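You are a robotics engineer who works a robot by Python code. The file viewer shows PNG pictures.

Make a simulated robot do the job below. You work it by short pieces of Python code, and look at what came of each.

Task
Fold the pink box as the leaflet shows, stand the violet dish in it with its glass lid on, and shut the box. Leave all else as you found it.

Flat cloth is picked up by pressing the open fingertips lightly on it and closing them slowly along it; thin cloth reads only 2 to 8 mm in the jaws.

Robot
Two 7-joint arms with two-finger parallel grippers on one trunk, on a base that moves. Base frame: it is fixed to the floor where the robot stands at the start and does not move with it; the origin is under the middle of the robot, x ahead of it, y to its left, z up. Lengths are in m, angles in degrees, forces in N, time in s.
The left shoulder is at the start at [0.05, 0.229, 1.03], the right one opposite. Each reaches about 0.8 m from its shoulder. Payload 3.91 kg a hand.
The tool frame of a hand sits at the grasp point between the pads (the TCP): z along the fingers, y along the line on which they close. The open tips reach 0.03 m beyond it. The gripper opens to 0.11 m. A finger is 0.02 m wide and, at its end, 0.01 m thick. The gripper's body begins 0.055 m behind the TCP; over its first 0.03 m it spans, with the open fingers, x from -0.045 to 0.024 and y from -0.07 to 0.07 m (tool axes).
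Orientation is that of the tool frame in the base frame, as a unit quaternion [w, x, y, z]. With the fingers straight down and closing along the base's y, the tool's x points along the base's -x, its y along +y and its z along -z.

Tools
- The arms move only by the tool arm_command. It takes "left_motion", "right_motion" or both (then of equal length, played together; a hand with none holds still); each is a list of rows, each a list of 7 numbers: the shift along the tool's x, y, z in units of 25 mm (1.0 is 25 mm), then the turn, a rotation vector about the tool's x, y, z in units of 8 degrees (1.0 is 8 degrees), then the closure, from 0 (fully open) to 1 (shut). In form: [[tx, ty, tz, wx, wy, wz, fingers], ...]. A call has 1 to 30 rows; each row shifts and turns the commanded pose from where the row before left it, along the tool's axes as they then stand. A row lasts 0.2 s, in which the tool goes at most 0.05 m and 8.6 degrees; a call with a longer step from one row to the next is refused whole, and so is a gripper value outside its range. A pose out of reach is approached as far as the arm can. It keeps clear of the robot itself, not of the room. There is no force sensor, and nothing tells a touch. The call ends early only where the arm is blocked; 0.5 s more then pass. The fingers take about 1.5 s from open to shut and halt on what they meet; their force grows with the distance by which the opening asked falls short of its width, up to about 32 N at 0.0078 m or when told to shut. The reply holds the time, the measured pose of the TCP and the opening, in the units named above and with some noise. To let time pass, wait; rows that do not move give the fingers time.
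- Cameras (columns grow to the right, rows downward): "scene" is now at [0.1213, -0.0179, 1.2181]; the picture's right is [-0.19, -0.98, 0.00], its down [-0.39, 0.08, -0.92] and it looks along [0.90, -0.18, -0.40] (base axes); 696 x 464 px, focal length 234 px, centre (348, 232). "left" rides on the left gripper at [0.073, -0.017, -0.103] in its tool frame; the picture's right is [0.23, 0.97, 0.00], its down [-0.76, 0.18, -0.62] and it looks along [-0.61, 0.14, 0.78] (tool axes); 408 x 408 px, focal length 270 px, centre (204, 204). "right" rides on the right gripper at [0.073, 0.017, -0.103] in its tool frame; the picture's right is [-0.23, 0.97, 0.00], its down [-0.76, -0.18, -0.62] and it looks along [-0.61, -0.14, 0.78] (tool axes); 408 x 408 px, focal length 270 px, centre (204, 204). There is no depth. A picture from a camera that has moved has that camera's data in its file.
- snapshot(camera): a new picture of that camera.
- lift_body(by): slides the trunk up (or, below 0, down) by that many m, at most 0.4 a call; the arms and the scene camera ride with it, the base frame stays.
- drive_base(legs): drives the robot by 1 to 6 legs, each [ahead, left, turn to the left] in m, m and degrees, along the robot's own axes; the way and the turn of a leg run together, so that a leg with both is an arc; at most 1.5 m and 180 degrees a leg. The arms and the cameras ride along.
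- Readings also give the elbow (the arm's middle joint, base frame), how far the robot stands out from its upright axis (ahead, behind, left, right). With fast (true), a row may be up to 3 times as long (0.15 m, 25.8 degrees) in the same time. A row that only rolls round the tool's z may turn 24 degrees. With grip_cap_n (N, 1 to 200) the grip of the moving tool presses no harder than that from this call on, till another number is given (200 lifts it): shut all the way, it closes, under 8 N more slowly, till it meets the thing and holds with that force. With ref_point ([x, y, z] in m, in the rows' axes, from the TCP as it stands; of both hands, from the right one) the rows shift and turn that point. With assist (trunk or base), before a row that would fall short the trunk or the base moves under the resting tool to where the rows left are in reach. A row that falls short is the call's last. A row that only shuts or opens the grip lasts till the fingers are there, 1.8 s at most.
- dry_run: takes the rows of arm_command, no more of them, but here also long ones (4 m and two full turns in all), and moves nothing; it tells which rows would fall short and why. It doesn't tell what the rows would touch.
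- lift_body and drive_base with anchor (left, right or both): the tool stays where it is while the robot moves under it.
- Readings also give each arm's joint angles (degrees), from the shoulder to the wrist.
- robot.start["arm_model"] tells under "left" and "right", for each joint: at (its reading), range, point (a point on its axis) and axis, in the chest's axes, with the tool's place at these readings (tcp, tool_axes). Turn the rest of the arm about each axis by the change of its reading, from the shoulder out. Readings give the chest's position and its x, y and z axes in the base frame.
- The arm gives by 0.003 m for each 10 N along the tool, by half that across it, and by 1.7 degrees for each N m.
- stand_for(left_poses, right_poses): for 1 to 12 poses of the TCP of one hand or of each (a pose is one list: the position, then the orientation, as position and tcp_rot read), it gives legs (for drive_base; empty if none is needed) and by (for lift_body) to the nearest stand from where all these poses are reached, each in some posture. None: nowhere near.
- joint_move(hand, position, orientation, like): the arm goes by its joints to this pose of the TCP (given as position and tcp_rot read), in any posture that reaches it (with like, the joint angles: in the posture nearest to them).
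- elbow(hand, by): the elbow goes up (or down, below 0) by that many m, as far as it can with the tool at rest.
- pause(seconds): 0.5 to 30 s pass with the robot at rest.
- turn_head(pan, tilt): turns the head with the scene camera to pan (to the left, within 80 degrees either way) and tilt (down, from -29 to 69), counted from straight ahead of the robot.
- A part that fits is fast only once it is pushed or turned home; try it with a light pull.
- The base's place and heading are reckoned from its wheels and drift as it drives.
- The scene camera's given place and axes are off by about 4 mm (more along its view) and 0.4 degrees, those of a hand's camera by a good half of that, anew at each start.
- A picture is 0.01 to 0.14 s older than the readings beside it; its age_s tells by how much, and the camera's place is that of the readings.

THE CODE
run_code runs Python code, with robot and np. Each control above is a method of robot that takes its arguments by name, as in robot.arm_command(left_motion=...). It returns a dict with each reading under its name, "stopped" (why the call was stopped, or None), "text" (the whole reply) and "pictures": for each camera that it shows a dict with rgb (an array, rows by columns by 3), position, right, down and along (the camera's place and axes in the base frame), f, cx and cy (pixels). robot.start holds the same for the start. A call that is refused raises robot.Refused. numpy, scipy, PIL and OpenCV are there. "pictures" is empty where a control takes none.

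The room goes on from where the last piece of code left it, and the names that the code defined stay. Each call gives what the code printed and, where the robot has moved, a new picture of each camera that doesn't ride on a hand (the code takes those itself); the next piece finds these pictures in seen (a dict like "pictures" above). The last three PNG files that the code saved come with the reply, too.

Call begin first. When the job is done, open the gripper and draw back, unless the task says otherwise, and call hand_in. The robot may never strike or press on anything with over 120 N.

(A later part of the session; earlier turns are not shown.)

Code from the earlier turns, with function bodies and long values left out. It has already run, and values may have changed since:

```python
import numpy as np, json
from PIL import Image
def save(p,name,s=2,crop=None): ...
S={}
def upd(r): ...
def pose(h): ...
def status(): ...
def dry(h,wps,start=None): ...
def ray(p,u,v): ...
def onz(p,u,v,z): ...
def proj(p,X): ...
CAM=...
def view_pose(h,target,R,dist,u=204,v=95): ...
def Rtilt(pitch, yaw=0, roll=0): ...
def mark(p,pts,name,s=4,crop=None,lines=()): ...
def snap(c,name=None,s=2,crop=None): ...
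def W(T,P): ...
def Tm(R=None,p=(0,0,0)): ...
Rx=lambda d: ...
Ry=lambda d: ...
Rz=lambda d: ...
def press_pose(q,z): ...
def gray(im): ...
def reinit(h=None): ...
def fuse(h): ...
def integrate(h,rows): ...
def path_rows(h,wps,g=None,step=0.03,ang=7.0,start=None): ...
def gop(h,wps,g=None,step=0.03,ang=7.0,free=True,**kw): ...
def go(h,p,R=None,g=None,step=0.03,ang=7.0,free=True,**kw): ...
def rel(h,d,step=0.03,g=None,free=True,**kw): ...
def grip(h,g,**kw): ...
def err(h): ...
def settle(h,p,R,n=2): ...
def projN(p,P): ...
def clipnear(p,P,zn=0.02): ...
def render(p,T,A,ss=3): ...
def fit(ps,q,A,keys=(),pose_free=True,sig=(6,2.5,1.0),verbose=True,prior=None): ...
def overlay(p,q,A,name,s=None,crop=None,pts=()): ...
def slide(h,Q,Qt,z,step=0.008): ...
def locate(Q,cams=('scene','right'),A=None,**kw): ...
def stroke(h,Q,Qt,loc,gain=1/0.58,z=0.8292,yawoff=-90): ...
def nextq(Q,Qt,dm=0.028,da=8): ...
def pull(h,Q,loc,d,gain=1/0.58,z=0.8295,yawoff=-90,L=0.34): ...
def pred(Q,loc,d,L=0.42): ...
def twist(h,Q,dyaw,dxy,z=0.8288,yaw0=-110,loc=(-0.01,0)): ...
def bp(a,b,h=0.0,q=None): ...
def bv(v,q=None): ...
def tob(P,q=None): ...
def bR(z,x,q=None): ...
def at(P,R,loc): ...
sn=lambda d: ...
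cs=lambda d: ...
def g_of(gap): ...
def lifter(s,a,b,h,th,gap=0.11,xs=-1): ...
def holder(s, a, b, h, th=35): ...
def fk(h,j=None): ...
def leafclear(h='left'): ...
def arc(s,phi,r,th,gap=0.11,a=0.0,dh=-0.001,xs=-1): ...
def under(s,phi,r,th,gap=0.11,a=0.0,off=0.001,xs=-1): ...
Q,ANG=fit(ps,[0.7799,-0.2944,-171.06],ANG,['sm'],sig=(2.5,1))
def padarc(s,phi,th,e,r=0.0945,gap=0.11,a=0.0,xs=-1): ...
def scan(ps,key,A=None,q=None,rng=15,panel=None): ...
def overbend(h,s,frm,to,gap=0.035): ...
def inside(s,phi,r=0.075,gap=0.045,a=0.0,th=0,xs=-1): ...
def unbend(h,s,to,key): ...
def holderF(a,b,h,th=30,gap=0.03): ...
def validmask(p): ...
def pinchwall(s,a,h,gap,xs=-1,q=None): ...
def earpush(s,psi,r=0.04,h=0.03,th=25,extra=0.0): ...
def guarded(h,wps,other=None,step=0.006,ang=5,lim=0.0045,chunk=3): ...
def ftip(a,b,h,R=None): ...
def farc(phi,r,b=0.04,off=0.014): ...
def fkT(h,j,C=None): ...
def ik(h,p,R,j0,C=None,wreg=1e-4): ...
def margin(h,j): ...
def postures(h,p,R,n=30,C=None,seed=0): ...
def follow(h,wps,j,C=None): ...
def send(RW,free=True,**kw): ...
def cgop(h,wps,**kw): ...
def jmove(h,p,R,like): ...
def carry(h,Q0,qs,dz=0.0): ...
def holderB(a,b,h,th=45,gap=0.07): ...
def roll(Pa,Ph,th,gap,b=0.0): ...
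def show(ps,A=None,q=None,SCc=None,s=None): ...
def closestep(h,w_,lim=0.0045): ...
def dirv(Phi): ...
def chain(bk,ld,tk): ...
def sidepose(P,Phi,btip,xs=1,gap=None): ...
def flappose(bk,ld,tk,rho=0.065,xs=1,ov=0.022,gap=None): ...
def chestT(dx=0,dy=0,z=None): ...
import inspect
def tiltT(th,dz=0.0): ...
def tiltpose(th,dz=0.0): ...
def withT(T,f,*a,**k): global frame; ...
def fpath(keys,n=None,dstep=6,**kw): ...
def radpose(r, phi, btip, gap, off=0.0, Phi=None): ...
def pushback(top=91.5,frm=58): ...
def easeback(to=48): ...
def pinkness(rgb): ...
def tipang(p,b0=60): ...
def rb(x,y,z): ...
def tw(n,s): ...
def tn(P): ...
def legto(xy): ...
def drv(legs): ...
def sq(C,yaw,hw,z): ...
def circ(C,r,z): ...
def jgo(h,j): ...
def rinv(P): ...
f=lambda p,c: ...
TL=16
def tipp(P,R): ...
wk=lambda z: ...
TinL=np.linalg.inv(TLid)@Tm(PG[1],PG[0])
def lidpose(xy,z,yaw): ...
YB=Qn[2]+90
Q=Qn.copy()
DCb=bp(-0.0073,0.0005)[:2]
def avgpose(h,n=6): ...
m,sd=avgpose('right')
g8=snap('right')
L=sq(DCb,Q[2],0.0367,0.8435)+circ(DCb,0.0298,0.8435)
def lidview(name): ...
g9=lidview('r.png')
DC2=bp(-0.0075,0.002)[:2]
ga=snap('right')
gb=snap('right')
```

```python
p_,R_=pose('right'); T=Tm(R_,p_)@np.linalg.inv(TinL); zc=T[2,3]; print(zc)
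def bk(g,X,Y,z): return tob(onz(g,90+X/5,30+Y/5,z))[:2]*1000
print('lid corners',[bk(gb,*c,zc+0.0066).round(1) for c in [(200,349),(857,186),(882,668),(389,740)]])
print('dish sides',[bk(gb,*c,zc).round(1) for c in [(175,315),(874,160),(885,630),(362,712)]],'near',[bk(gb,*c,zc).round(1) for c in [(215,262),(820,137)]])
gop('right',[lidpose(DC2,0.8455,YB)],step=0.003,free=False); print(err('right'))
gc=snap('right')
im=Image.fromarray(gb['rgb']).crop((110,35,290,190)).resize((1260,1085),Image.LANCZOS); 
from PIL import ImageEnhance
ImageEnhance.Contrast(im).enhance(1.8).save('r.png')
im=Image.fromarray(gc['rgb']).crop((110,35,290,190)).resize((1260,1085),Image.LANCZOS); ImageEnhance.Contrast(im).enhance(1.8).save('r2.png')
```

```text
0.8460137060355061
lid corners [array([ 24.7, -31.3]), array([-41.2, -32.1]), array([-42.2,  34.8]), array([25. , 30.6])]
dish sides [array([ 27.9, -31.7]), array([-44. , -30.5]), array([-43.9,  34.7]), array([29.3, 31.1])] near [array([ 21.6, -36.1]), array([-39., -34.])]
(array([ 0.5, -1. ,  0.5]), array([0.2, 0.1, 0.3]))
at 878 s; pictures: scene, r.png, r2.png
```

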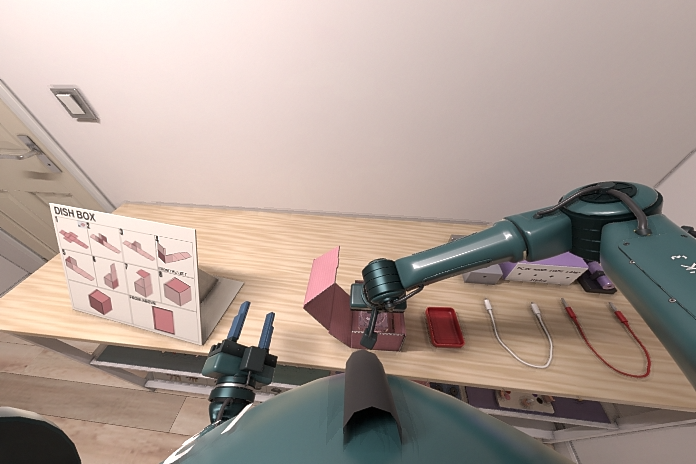

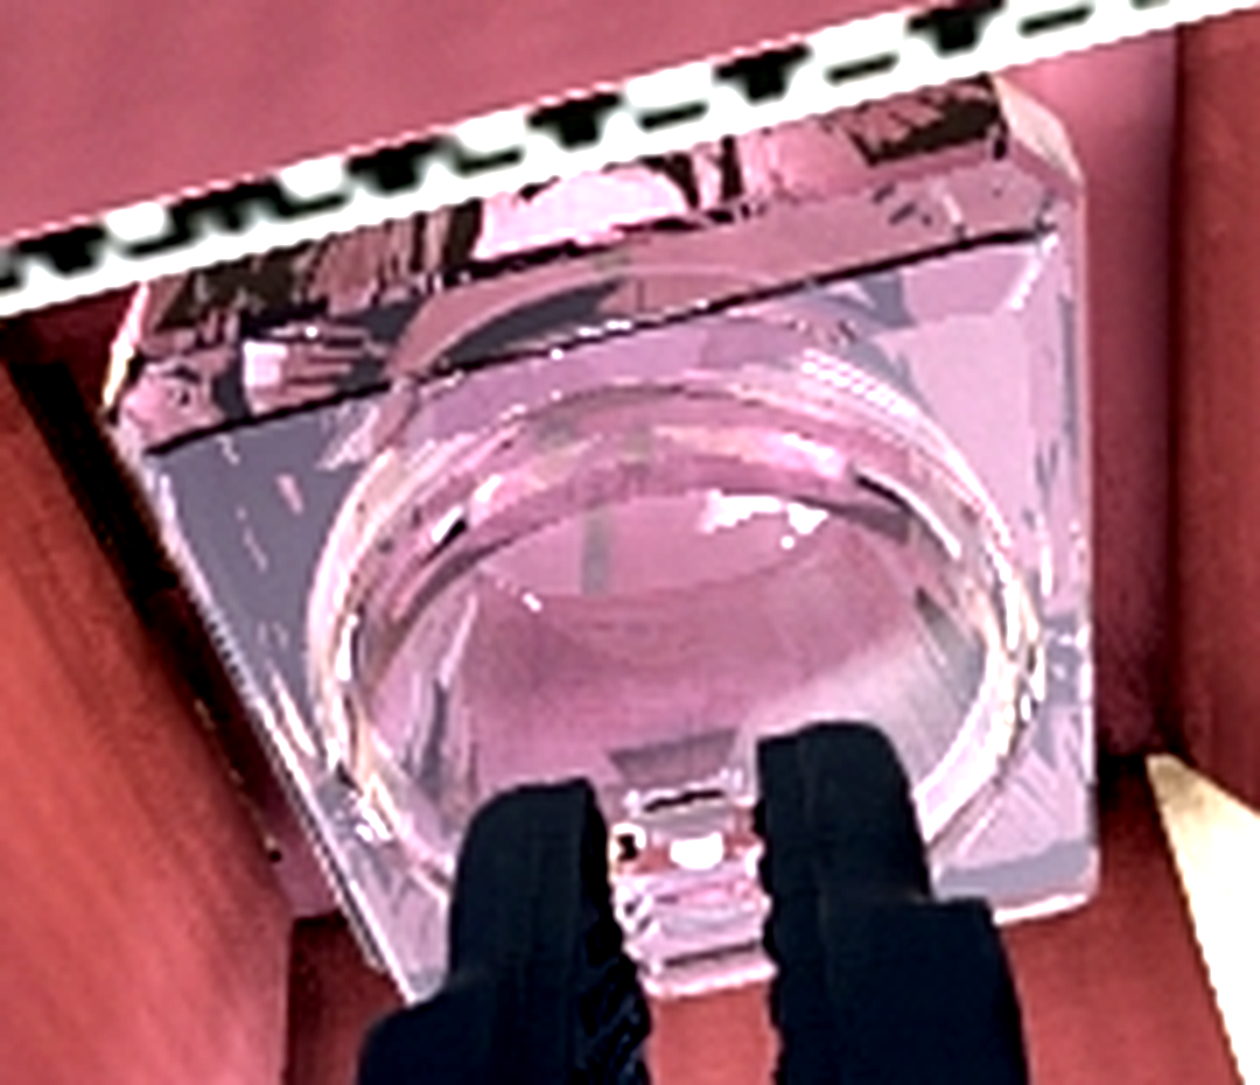

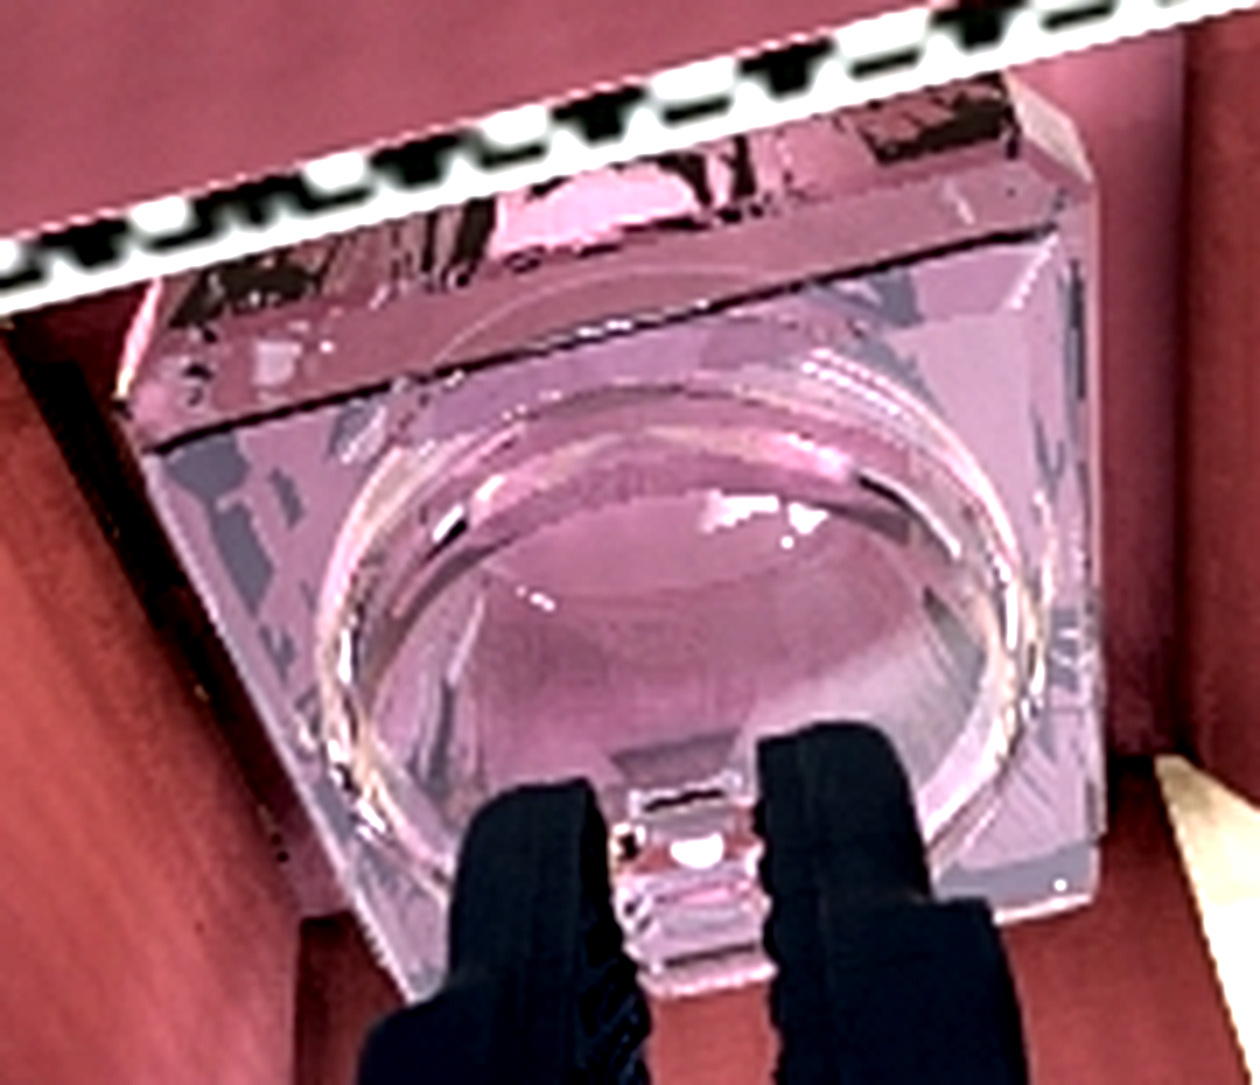

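```python
cgop('right',[lidpose(DC2,0.88,YB)],step=0.008)
LV=bp(0.03,-0.02)[:2]
cgop('right',[lidpose(DC2,0.93,YB),lidpose(LV,0.95,YB)],step=0.015)
# left camera level with the lid, tool along +b, camera on the right of the fingers
Rs=sidepose((0,0),20,0,-1)[1]
tgt=np.r_[LV,0.955]
for Phi in (20,160,180):
    Rs=Rz(-20)@sidepose((0,0),Phi,0,-1)[1]
    pv=view_pose('left',tgt,Rs,0.24,u=204,v=70); print(Phi,tob(pv),tob(pv+0.03*Rs[:,2]),tob(pv+Rs@CAM['left']['pos']),dry('left',[(pv,Rs)])[:150])
print(tob(pose('right')[0]+pose('right')[1]@CAM['right']['pos']))
```

```text
20 [-0.0378 -0.1354  0.1559] [-0.0276 -0.1072  0.1559] [-0.0031 -0.2576  0.1469] left hand would fall short: row 2, 3, 4, 5, 6, 7, 8, 9, 10, 11 (row 2: the arm would meet the robot's body; short by 0.01 m and 6.0 degrees; no clear 
160 [ 0.0042 -0.1507  0.1664] [ 0.0144 -0.1225  0.1664] [-0.09   -0.226   0.1255] left hand would fall short: row 1, 2, 3, 4, 5, 6 (row 1: the arm would meet the robot's body; short by 0.025 m and 3.0 degrees; no clear posture reach
180 [ 0.0073 -0.1518  0.1586] [ 0.0176 -0.1236  0.1586] [-0.0965 -0.2236  0.1416] left hand would fall short: row 1, 2, 3, 4, 5, 6 (row 1: the arm would meet the robot's body; short by 0.025 m and 4.0 degrees; no clear posture reach
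[ 0.0146 -0.1272  0.2802]
at 882 s; pictures: scene
```

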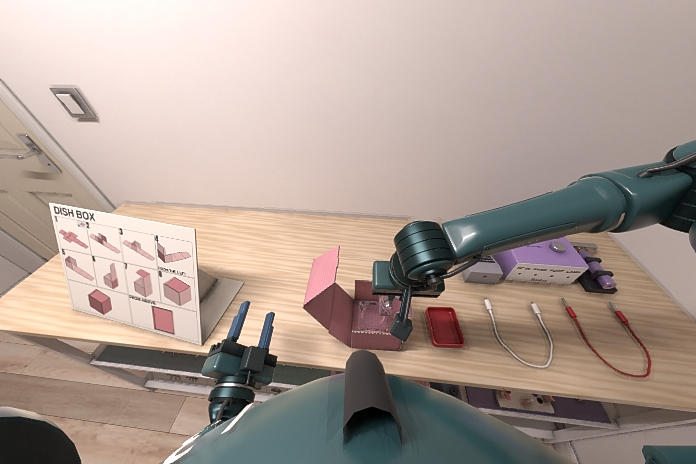

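```python
cgop('right',[lidpose(bp(0.03,0.0)[:2],0.95,YB)],step=0.015)
lg=legto(tw(-0.40,-0.44))
r=upd(robot.drive_base(legs=[lg,[0,0,-3.5]],anchor='right')); reinit(); print(r['stopped']); status()
tgt=np.r_[bp(0.03,0.0)[:2],0.955]
for Phi in (160,):
    Rs=Rz(-20)@sidepose((0,0),Phi,0,-1)[1]
    pv=view_pose('left',tgt,Rs,0.22,u=204,v=70); print(Phi,tob(pv),tob(pv+0.03*Rs[:,2]),tob(pv+Rs@CAM['left']['pos']),dry('left',[(pv,Rs)])[:150])
print(tob(pose('left')[0]))
```

```text
None
left [ 0.5577 -0.2347  0.95  ] z [ 0.988  0.153 -0.002] y [-0.097  0.638  0.764] gap 0.0504 j [-38.0, 25.7, -22.6, 125.8, -98.7, -33.8, 56.0]
right [ 0.7705 -0.428   1.0032] z [ 0.277  0.042 -0.96 ] y [-0.157  0.988 -0.002] gap 0.0114 j [93.4, 15.9, -106.0, 90.1, -103.0, 71.0, -102.2]
base [0.2669, -0.4808, 9.0] chest [0.2641, -0.4819, 1.2491] t 886.5
160 [ 0.0142 -0.1135  0.1687] [ 0.0245 -0.0853  0.1687] [-0.08   -0.1888  0.1278] every row is in reach
[-0.1939 -0.1891  0.148 ]
at 887 s; pictures: scene
```

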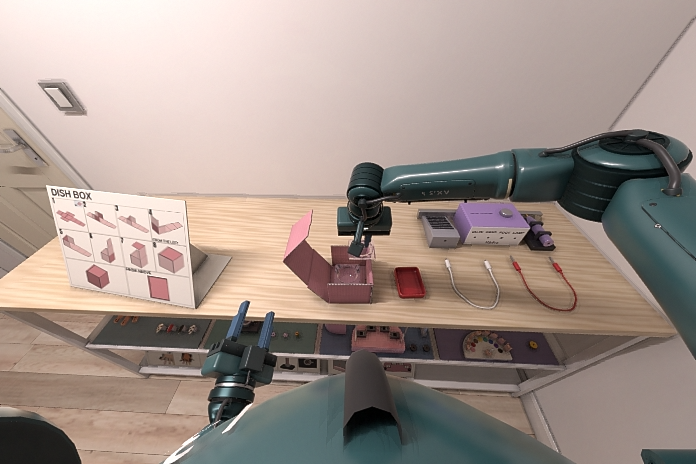

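```python
Rs=Rz(-20)@sidepose((0,0),180,0,-1)[1]
pv=view_pose('left',tgt,Rs,0.235,u=204,v=75); pv[2]=0.952-(Rs@CAM['left']['pos'])[2]
print(tob(pv))
cgop('left',[(bp(-0.06,-0.16,0.16),Rs,g_of(0.01)),(pv,Rs)],step=0.025)
gl=snap('left'); uv=proj(gl,tgt); print(uv)
u,v=int(uv[0]),int(uv[1])
im=Image.fromarray(gl['rgb']).crop((u-60,v-70,u+60,v+70)).resize((1080,1260),Image.LANCZOS).rotate(90,expand=True); ImageEnhance.Contrast(im).enhance(1.6).save('l.png')
status()
```

```text
[ 0.0071 -0.1257  0.167 ]
[198.8979  71.4498]
left [ 0.6497 -0.4254  0.9665] z [ 0.98  -0.197  0.002] y [-0.002  0.002  1.   ] gap 0.01 j [-3.7, 18.2, -53.4, 113.7, -73.4, -36.4, -11.0]
right [ 0.7704 -0.4283  1.0029] z [ 0.277  0.039 -0.96 ] y [-0.155  0.988 -0.004] gap 0.0114 j [93.4, 15.9, -106.0, 90.1, -103.1, 71.0, -102.2]
base [0.2669, -0.4808, 9.0] chest [0.264, -0.482, 1.2494] t 889.7
at 890 s; pictures: scene, l.png
```

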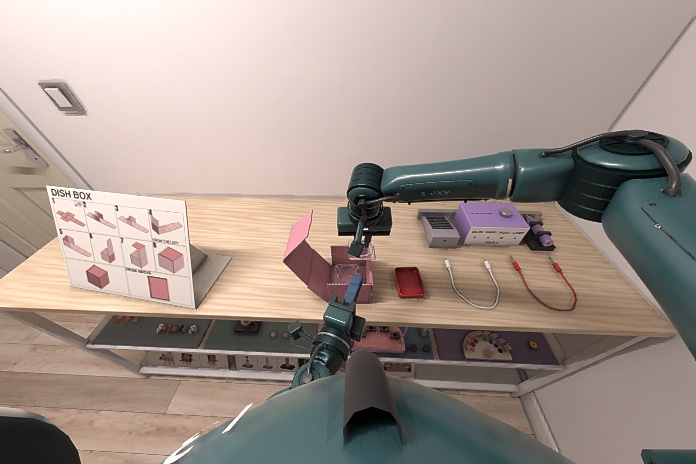

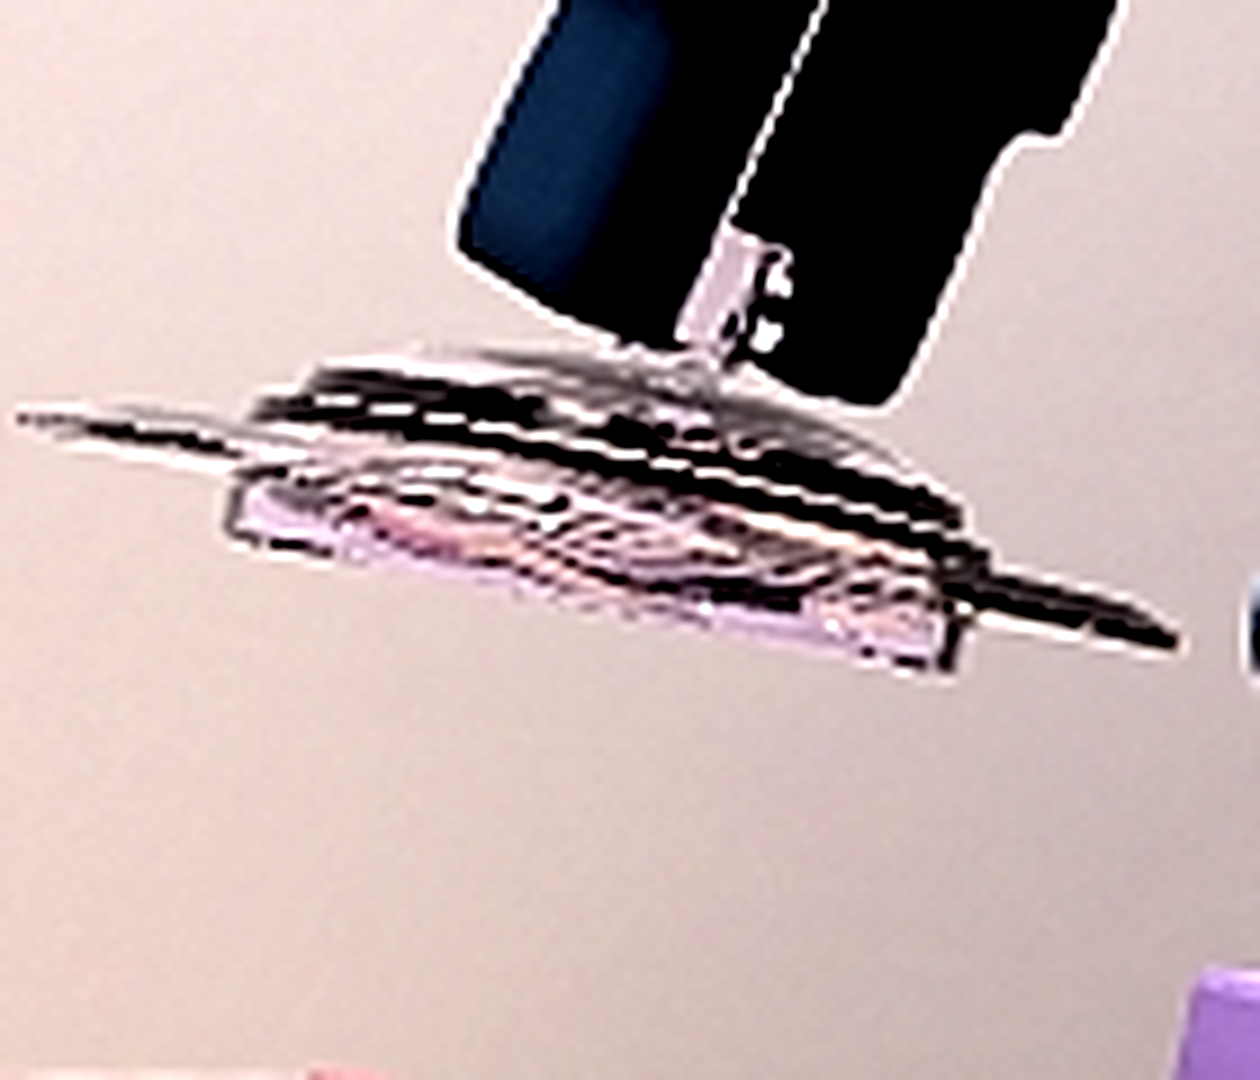

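```python
cgop('left',[(bp(-0.06,-0.16,0.16),Rs),(bp(-0.17,-0.17,0.15),sidepose((0,0),150,0,-1)[1],g_of(0.05))],step=0.025)
ps=[snap(c) for c in ['scene','left','right']]
Qn,A=fit(ps[:2],Q,ANG,keys=('back','lid','tuck'))
Q=Qn.copy(); YB=Q[2]+90
DC2=bp(-0.0073,0.001)[:2]
cgop('right',[lidpose(DC2,0.93,YB)],step=0.015)
print(guarded('right',[lidpose(DC2,0.851,YB)],step=0.008))
gd=snap('right')
def big(g,name):
    im=Image.fromarray(g['rgb']).crop((110,35,290,190)).resize((1260,1085),Image.LANCZOS); ImageEnhance.Contrast(im).enhance(1.3).save(name)
big(gd,'r.png'); print(err('right'))
```

```text
fit [  0.7755  -0.3979 -81.763 ] {'back': 55.9, 'lid': 10.6, 'tuck': 67.1}
True
(array([ 0.1,  1.2, -0.5]), array([ 0. , -0.1,  0.2]))
at 897 s; pictures: scene, r.png
```

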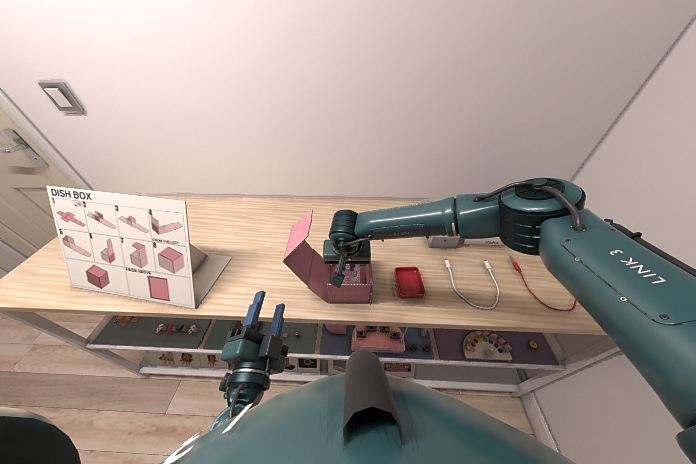

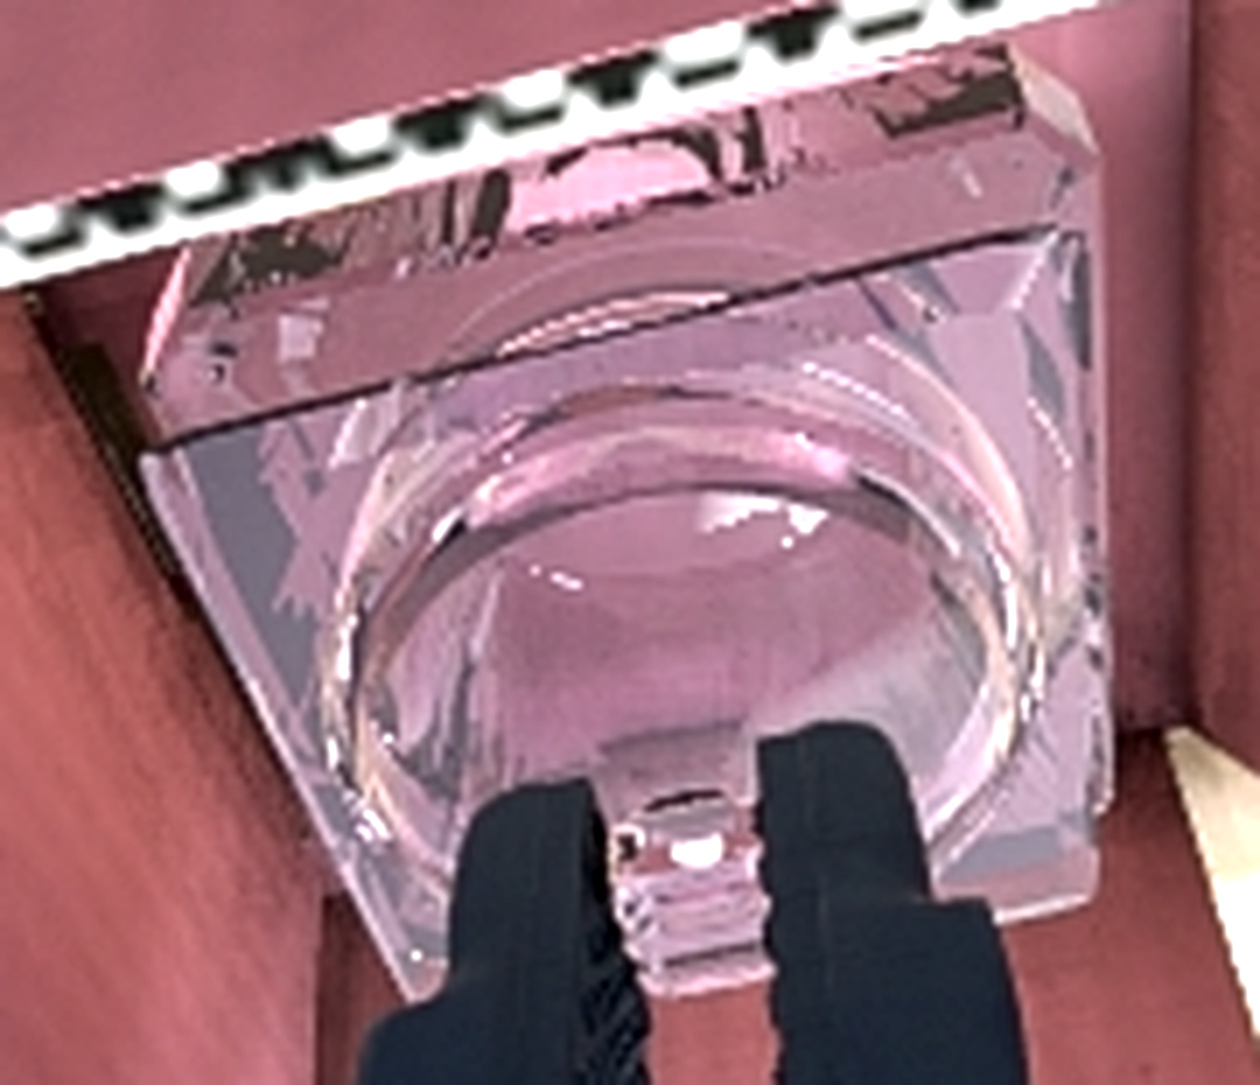

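```python
from scipy.optimize import brentq
Rl0=Rtilt(TL,0)
# camera in a level frame fixed to the tool (x forward=b, y left=-a)
def camlev(g):
    p_,R_=g['tcp'] if 'tcp' in g else (None,None)
gref=gd; pref,Rref=pose('right'); Tref=Tm(Rref,pref)@np.linalg.inv(TinL); Ti=np.linalg.inv(Tref)
def lidxy(X,Y,z):
    o=W(Ti,gref['position']); d=Ti[:3,:3]@ray(gref,110+X/7,35+Y/7) if not isinstance(ray(gref,0,0),tuple) else Ti[:3,:3]@ray(gref,110+X/7,35+Y/7)[1]
    return (o+d*(z-o[2])/d[2])[:2]*1000
lidc=[lidxy(*c,0.0066) for c in [(140,453),(1060,225),(1095,900)]]
print(np.round(lidc,1)); lc=np.array([(lidc[0][0]+lidc[1][0])/2+33.2,(lidc[0][1]+lidc[1][1])/2]); print('lid centre',lc)
def dishrel(Lp,Rp,wid=72.0):
    z=brentq(lambda z:np.linalg.norm(lidxy(*Lp,z)-lidxy(*Rp,z))-wid,-0.03,0.03)
    m=(lidxy(*Lp,z)+lidxy(*Rp,z))/2
    return round(z*1000,1),np.round(m-lc,1)
print('gb',dishrel((105,406),(1084,189)));print('gc',dishrel((118,402),(1095,185)));print('gd',dishrel((143,378),(1102,155)))
```

```text
[[-35.2 -33.8]
 [-36.   31.6]
 [ 30.2  32.3]]
lid centre [-2.3994 -1.0807]
gb (-1.0, array([-32. ,  -0.4]))
gc (-1.6, array([-31.7,   0.5]))
gd (-5.5, array([-31.3,   1.7]))
at 897 s; pictures: none, as the robot has not moved
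```

```python
def lidp(da,db,z,tilt=0.0,rollt=0.0):
    T=Tm(Rz(YB)@Ry(-tilt)@Rx(rollt),np.r_[bp(-0.0073+da/1000,0.001+db/1000)[:2],z])@TinL; return T[:3,3],T[:3,:3]
print((Rz(YB)@Ry(-4))@np.array([-0.029,0,0]))
DA=-1.6
gop('right',[lidp(DA,2,0.851,4)],step=0.003,ang=2,free=False)
gop('right',[lidp(DA,2,0.8455,4)],step=0.002,free=False); print(err('right')); h1=snap('right')
gop('right',[lidp(DA,-2,0.8455,4)],step=0.001,free=False); print(err('right')); h2=snap('right')
gop('right',[lidp(DA,-1.5,0.845,0)],step=0.001,ang=1,free=False); print(err('right'))
gop('right',[lidp(DA,-1.5,0.843,0)],step=0.001,ang=1,free=False); print(err('right')); h3=snap('right')
big(h1,'r1.png');big(h2,'r2.png');big(h3,'r3.png')
```

```text
[-0.0286 -0.0041 -0.002 ]
(array([1.2, 0.1, 0.6]), array([0.1, 0.4, 0. ]))
(array([ 1. , -1.1,  0.6]), array([-0. ,  0.3,  0.1]))
(array([-0.2,  1.4, -0.1]), array([ 0.1,  0.1, -0. ]))
(array([-0.2,  1.4,  1.8]), array([ 0.1,  0.1, -0. ]))
at 902 s; pictures: scene, r1.png, r2.png, r3.png
```

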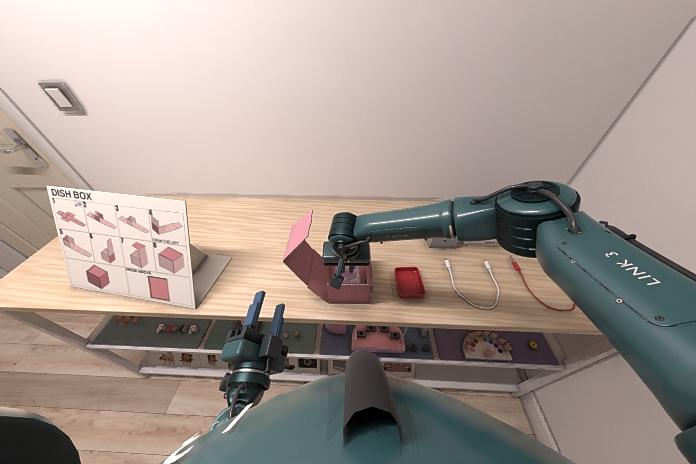

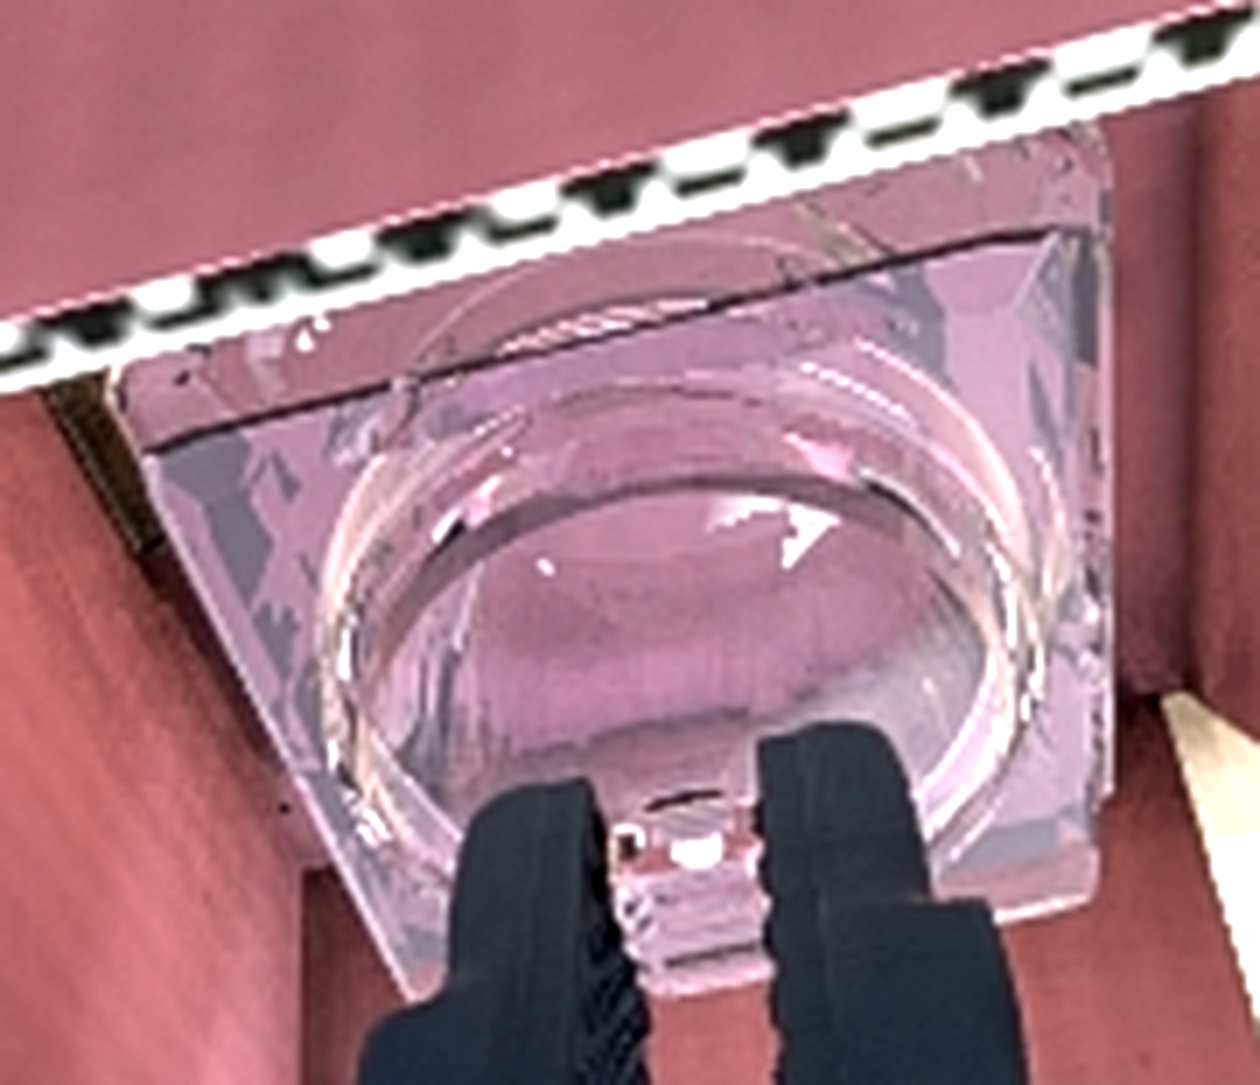

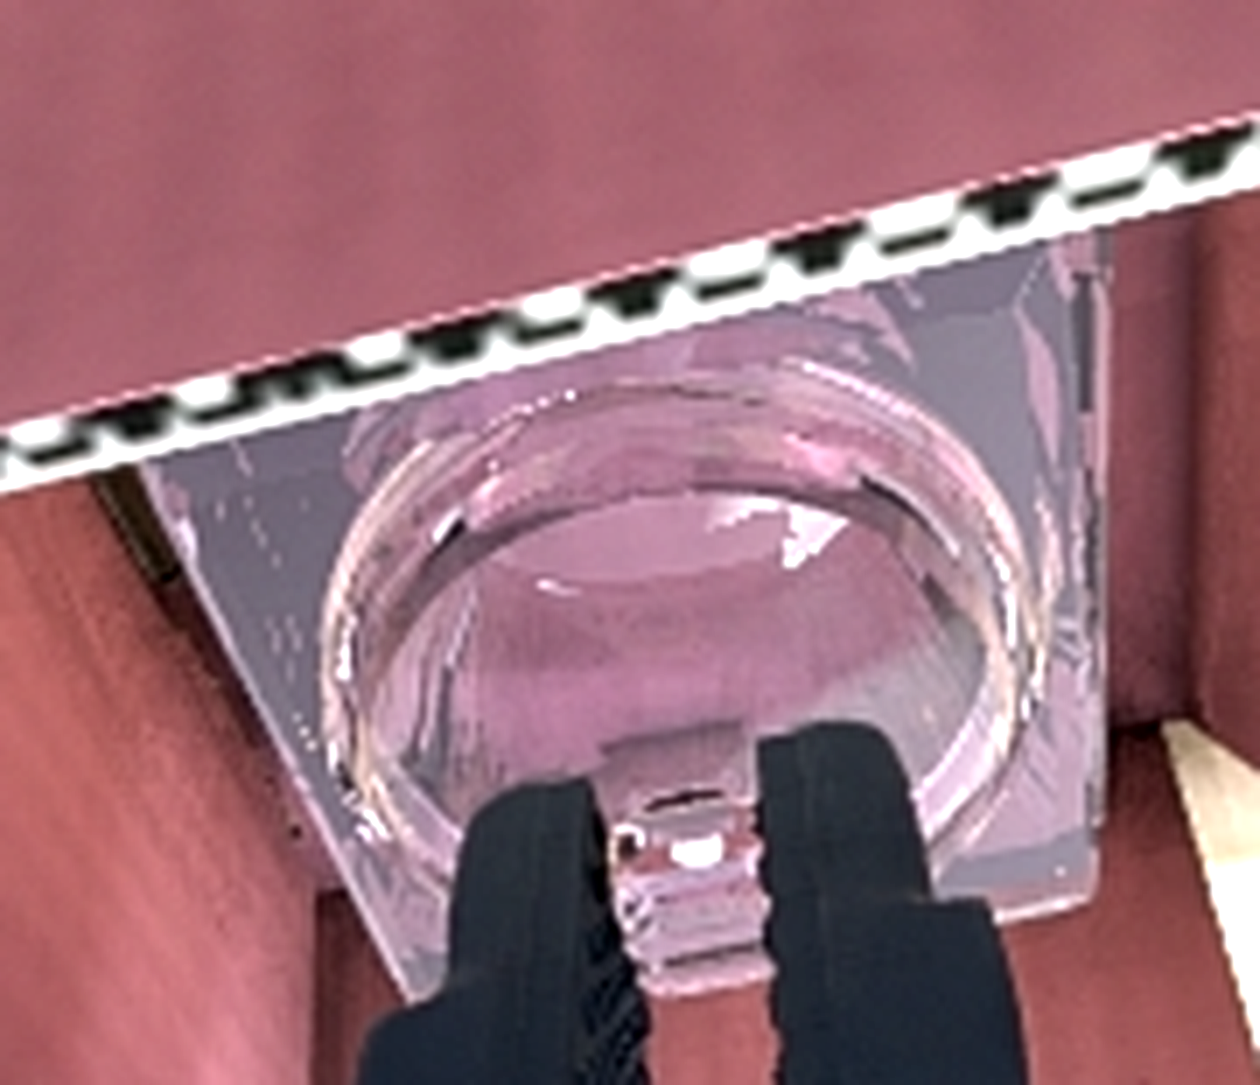

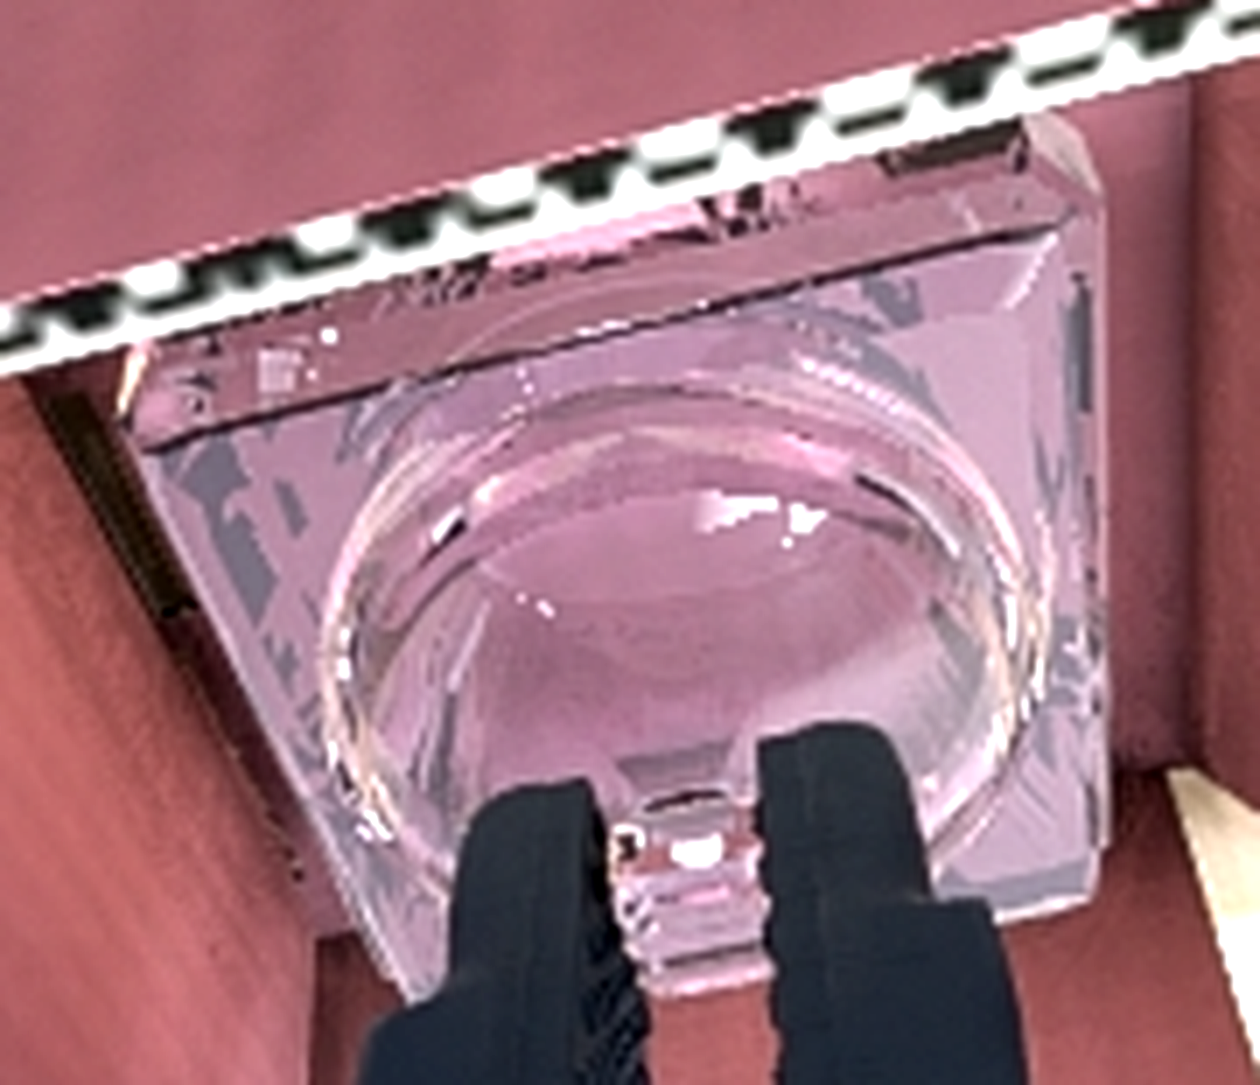

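```python
gop('right',[lidp(DA,-1.5,0.8446,0)],step=0.001,free=False); print(err('right'))
h4=snap('right')
grip('right',g_of(0.018)); upd(robot.pause(seconds=0.7))
h5=snap('right'); print(err('right'),S['right_finger_gap'])
big(h4,'r1.png');big(h5,'r2.png')
```

```text
(array([0.1, 0.3, 0.3]), array([ 0.1,  0.1, -0. ]))
(array([1.2, 0.4, 0.2]), array([ 0.1,  0.1, -0. ])) 0.0184
at 904 s; pictures: scene, r1.png, r2.png
```

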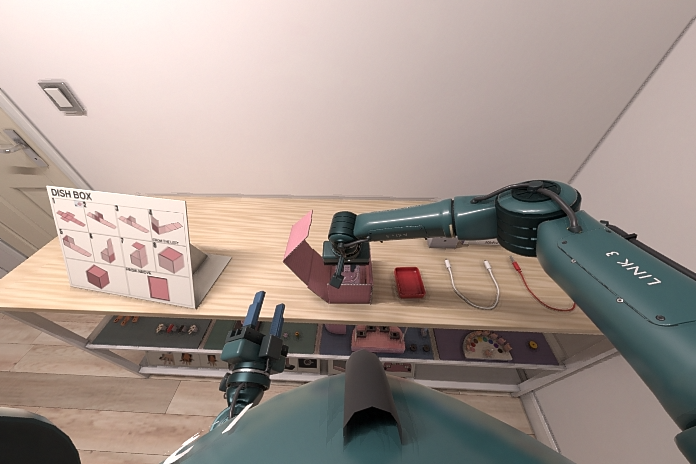

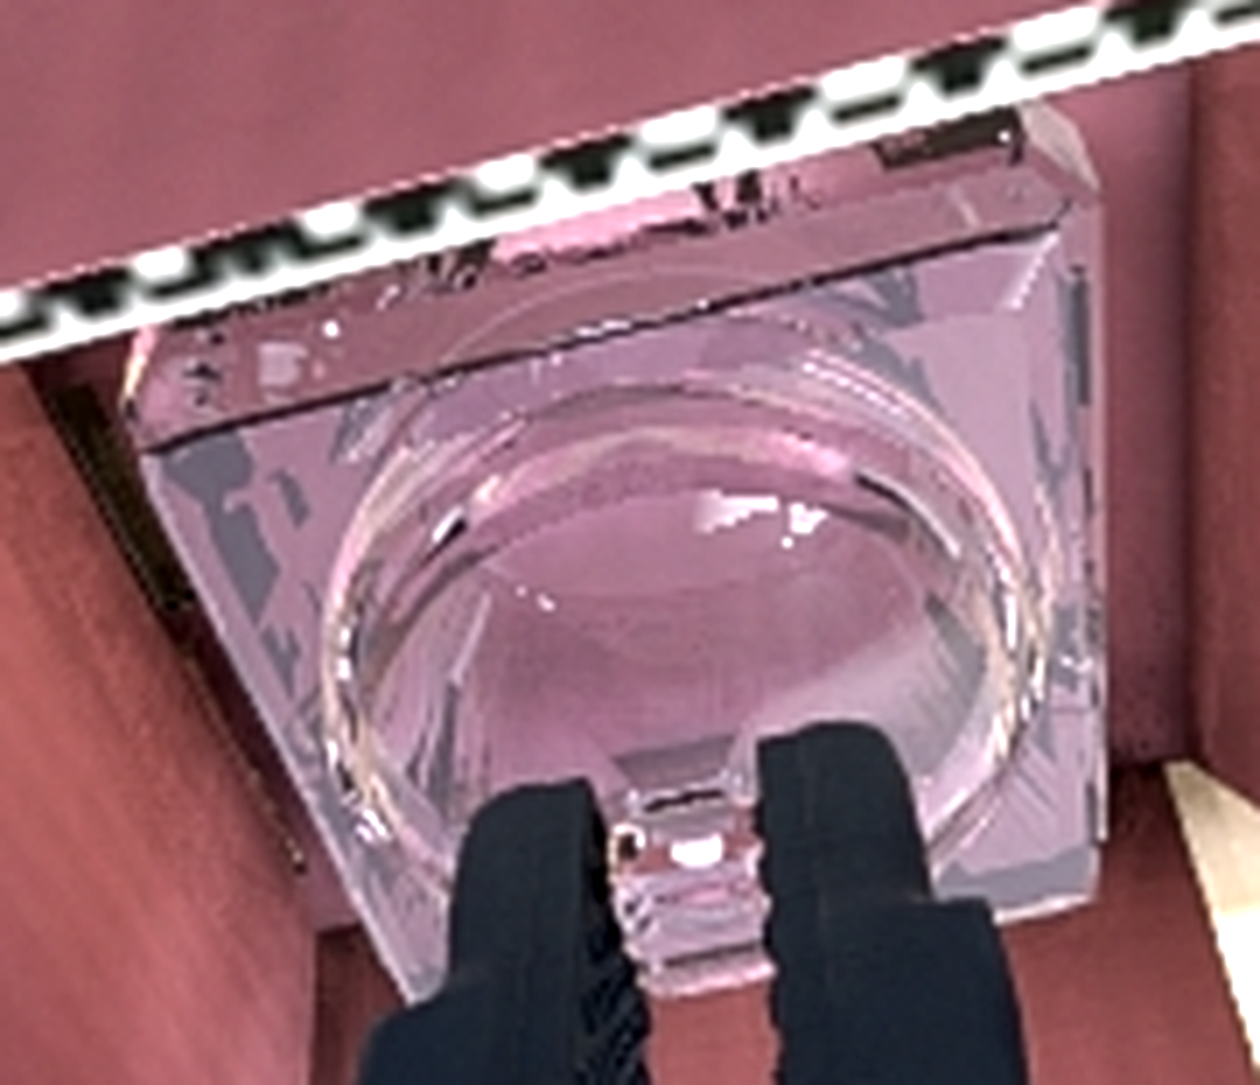

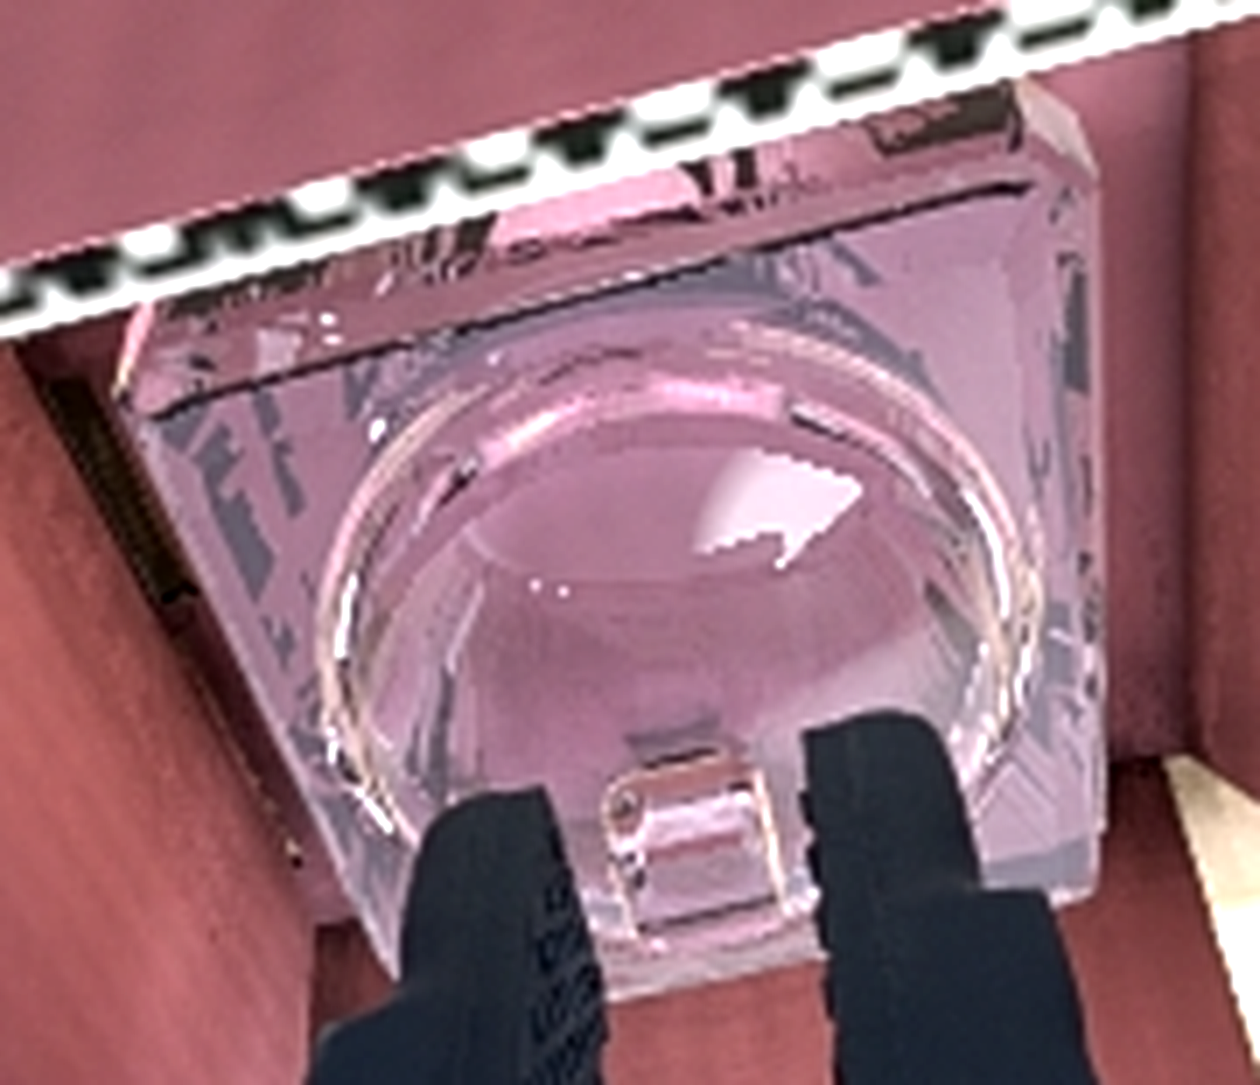

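```python
grip('right',1.0,grip_cap_n=8); print(S['right_finger_gap'])
h6=snap('right')
gop('right',[lidp(DA,-4.5,0.8448,0)],step=0.001,free=False); print(err('right'))
h7=snap('right')
grip('right',g_of(0.018)); upd(robot.pause(seconds=0.7))
h8=snap('right'); print(err('right'),S['right_finger_gap'])
big(h6,'r1.png');big(h7,'r2.png');big(h8,'r3.png')
```

```text
0.0116
(array([1.9, 0.9, 2.1]), array([ 0.1, -0.2,  0.1]))
(array([1.3, 0.5, 0.7]), array([-0.1,  0.4, -0. ])) 0.0186
at 907 s; pictures: scene, r1.png, r2.png, r3.png
```

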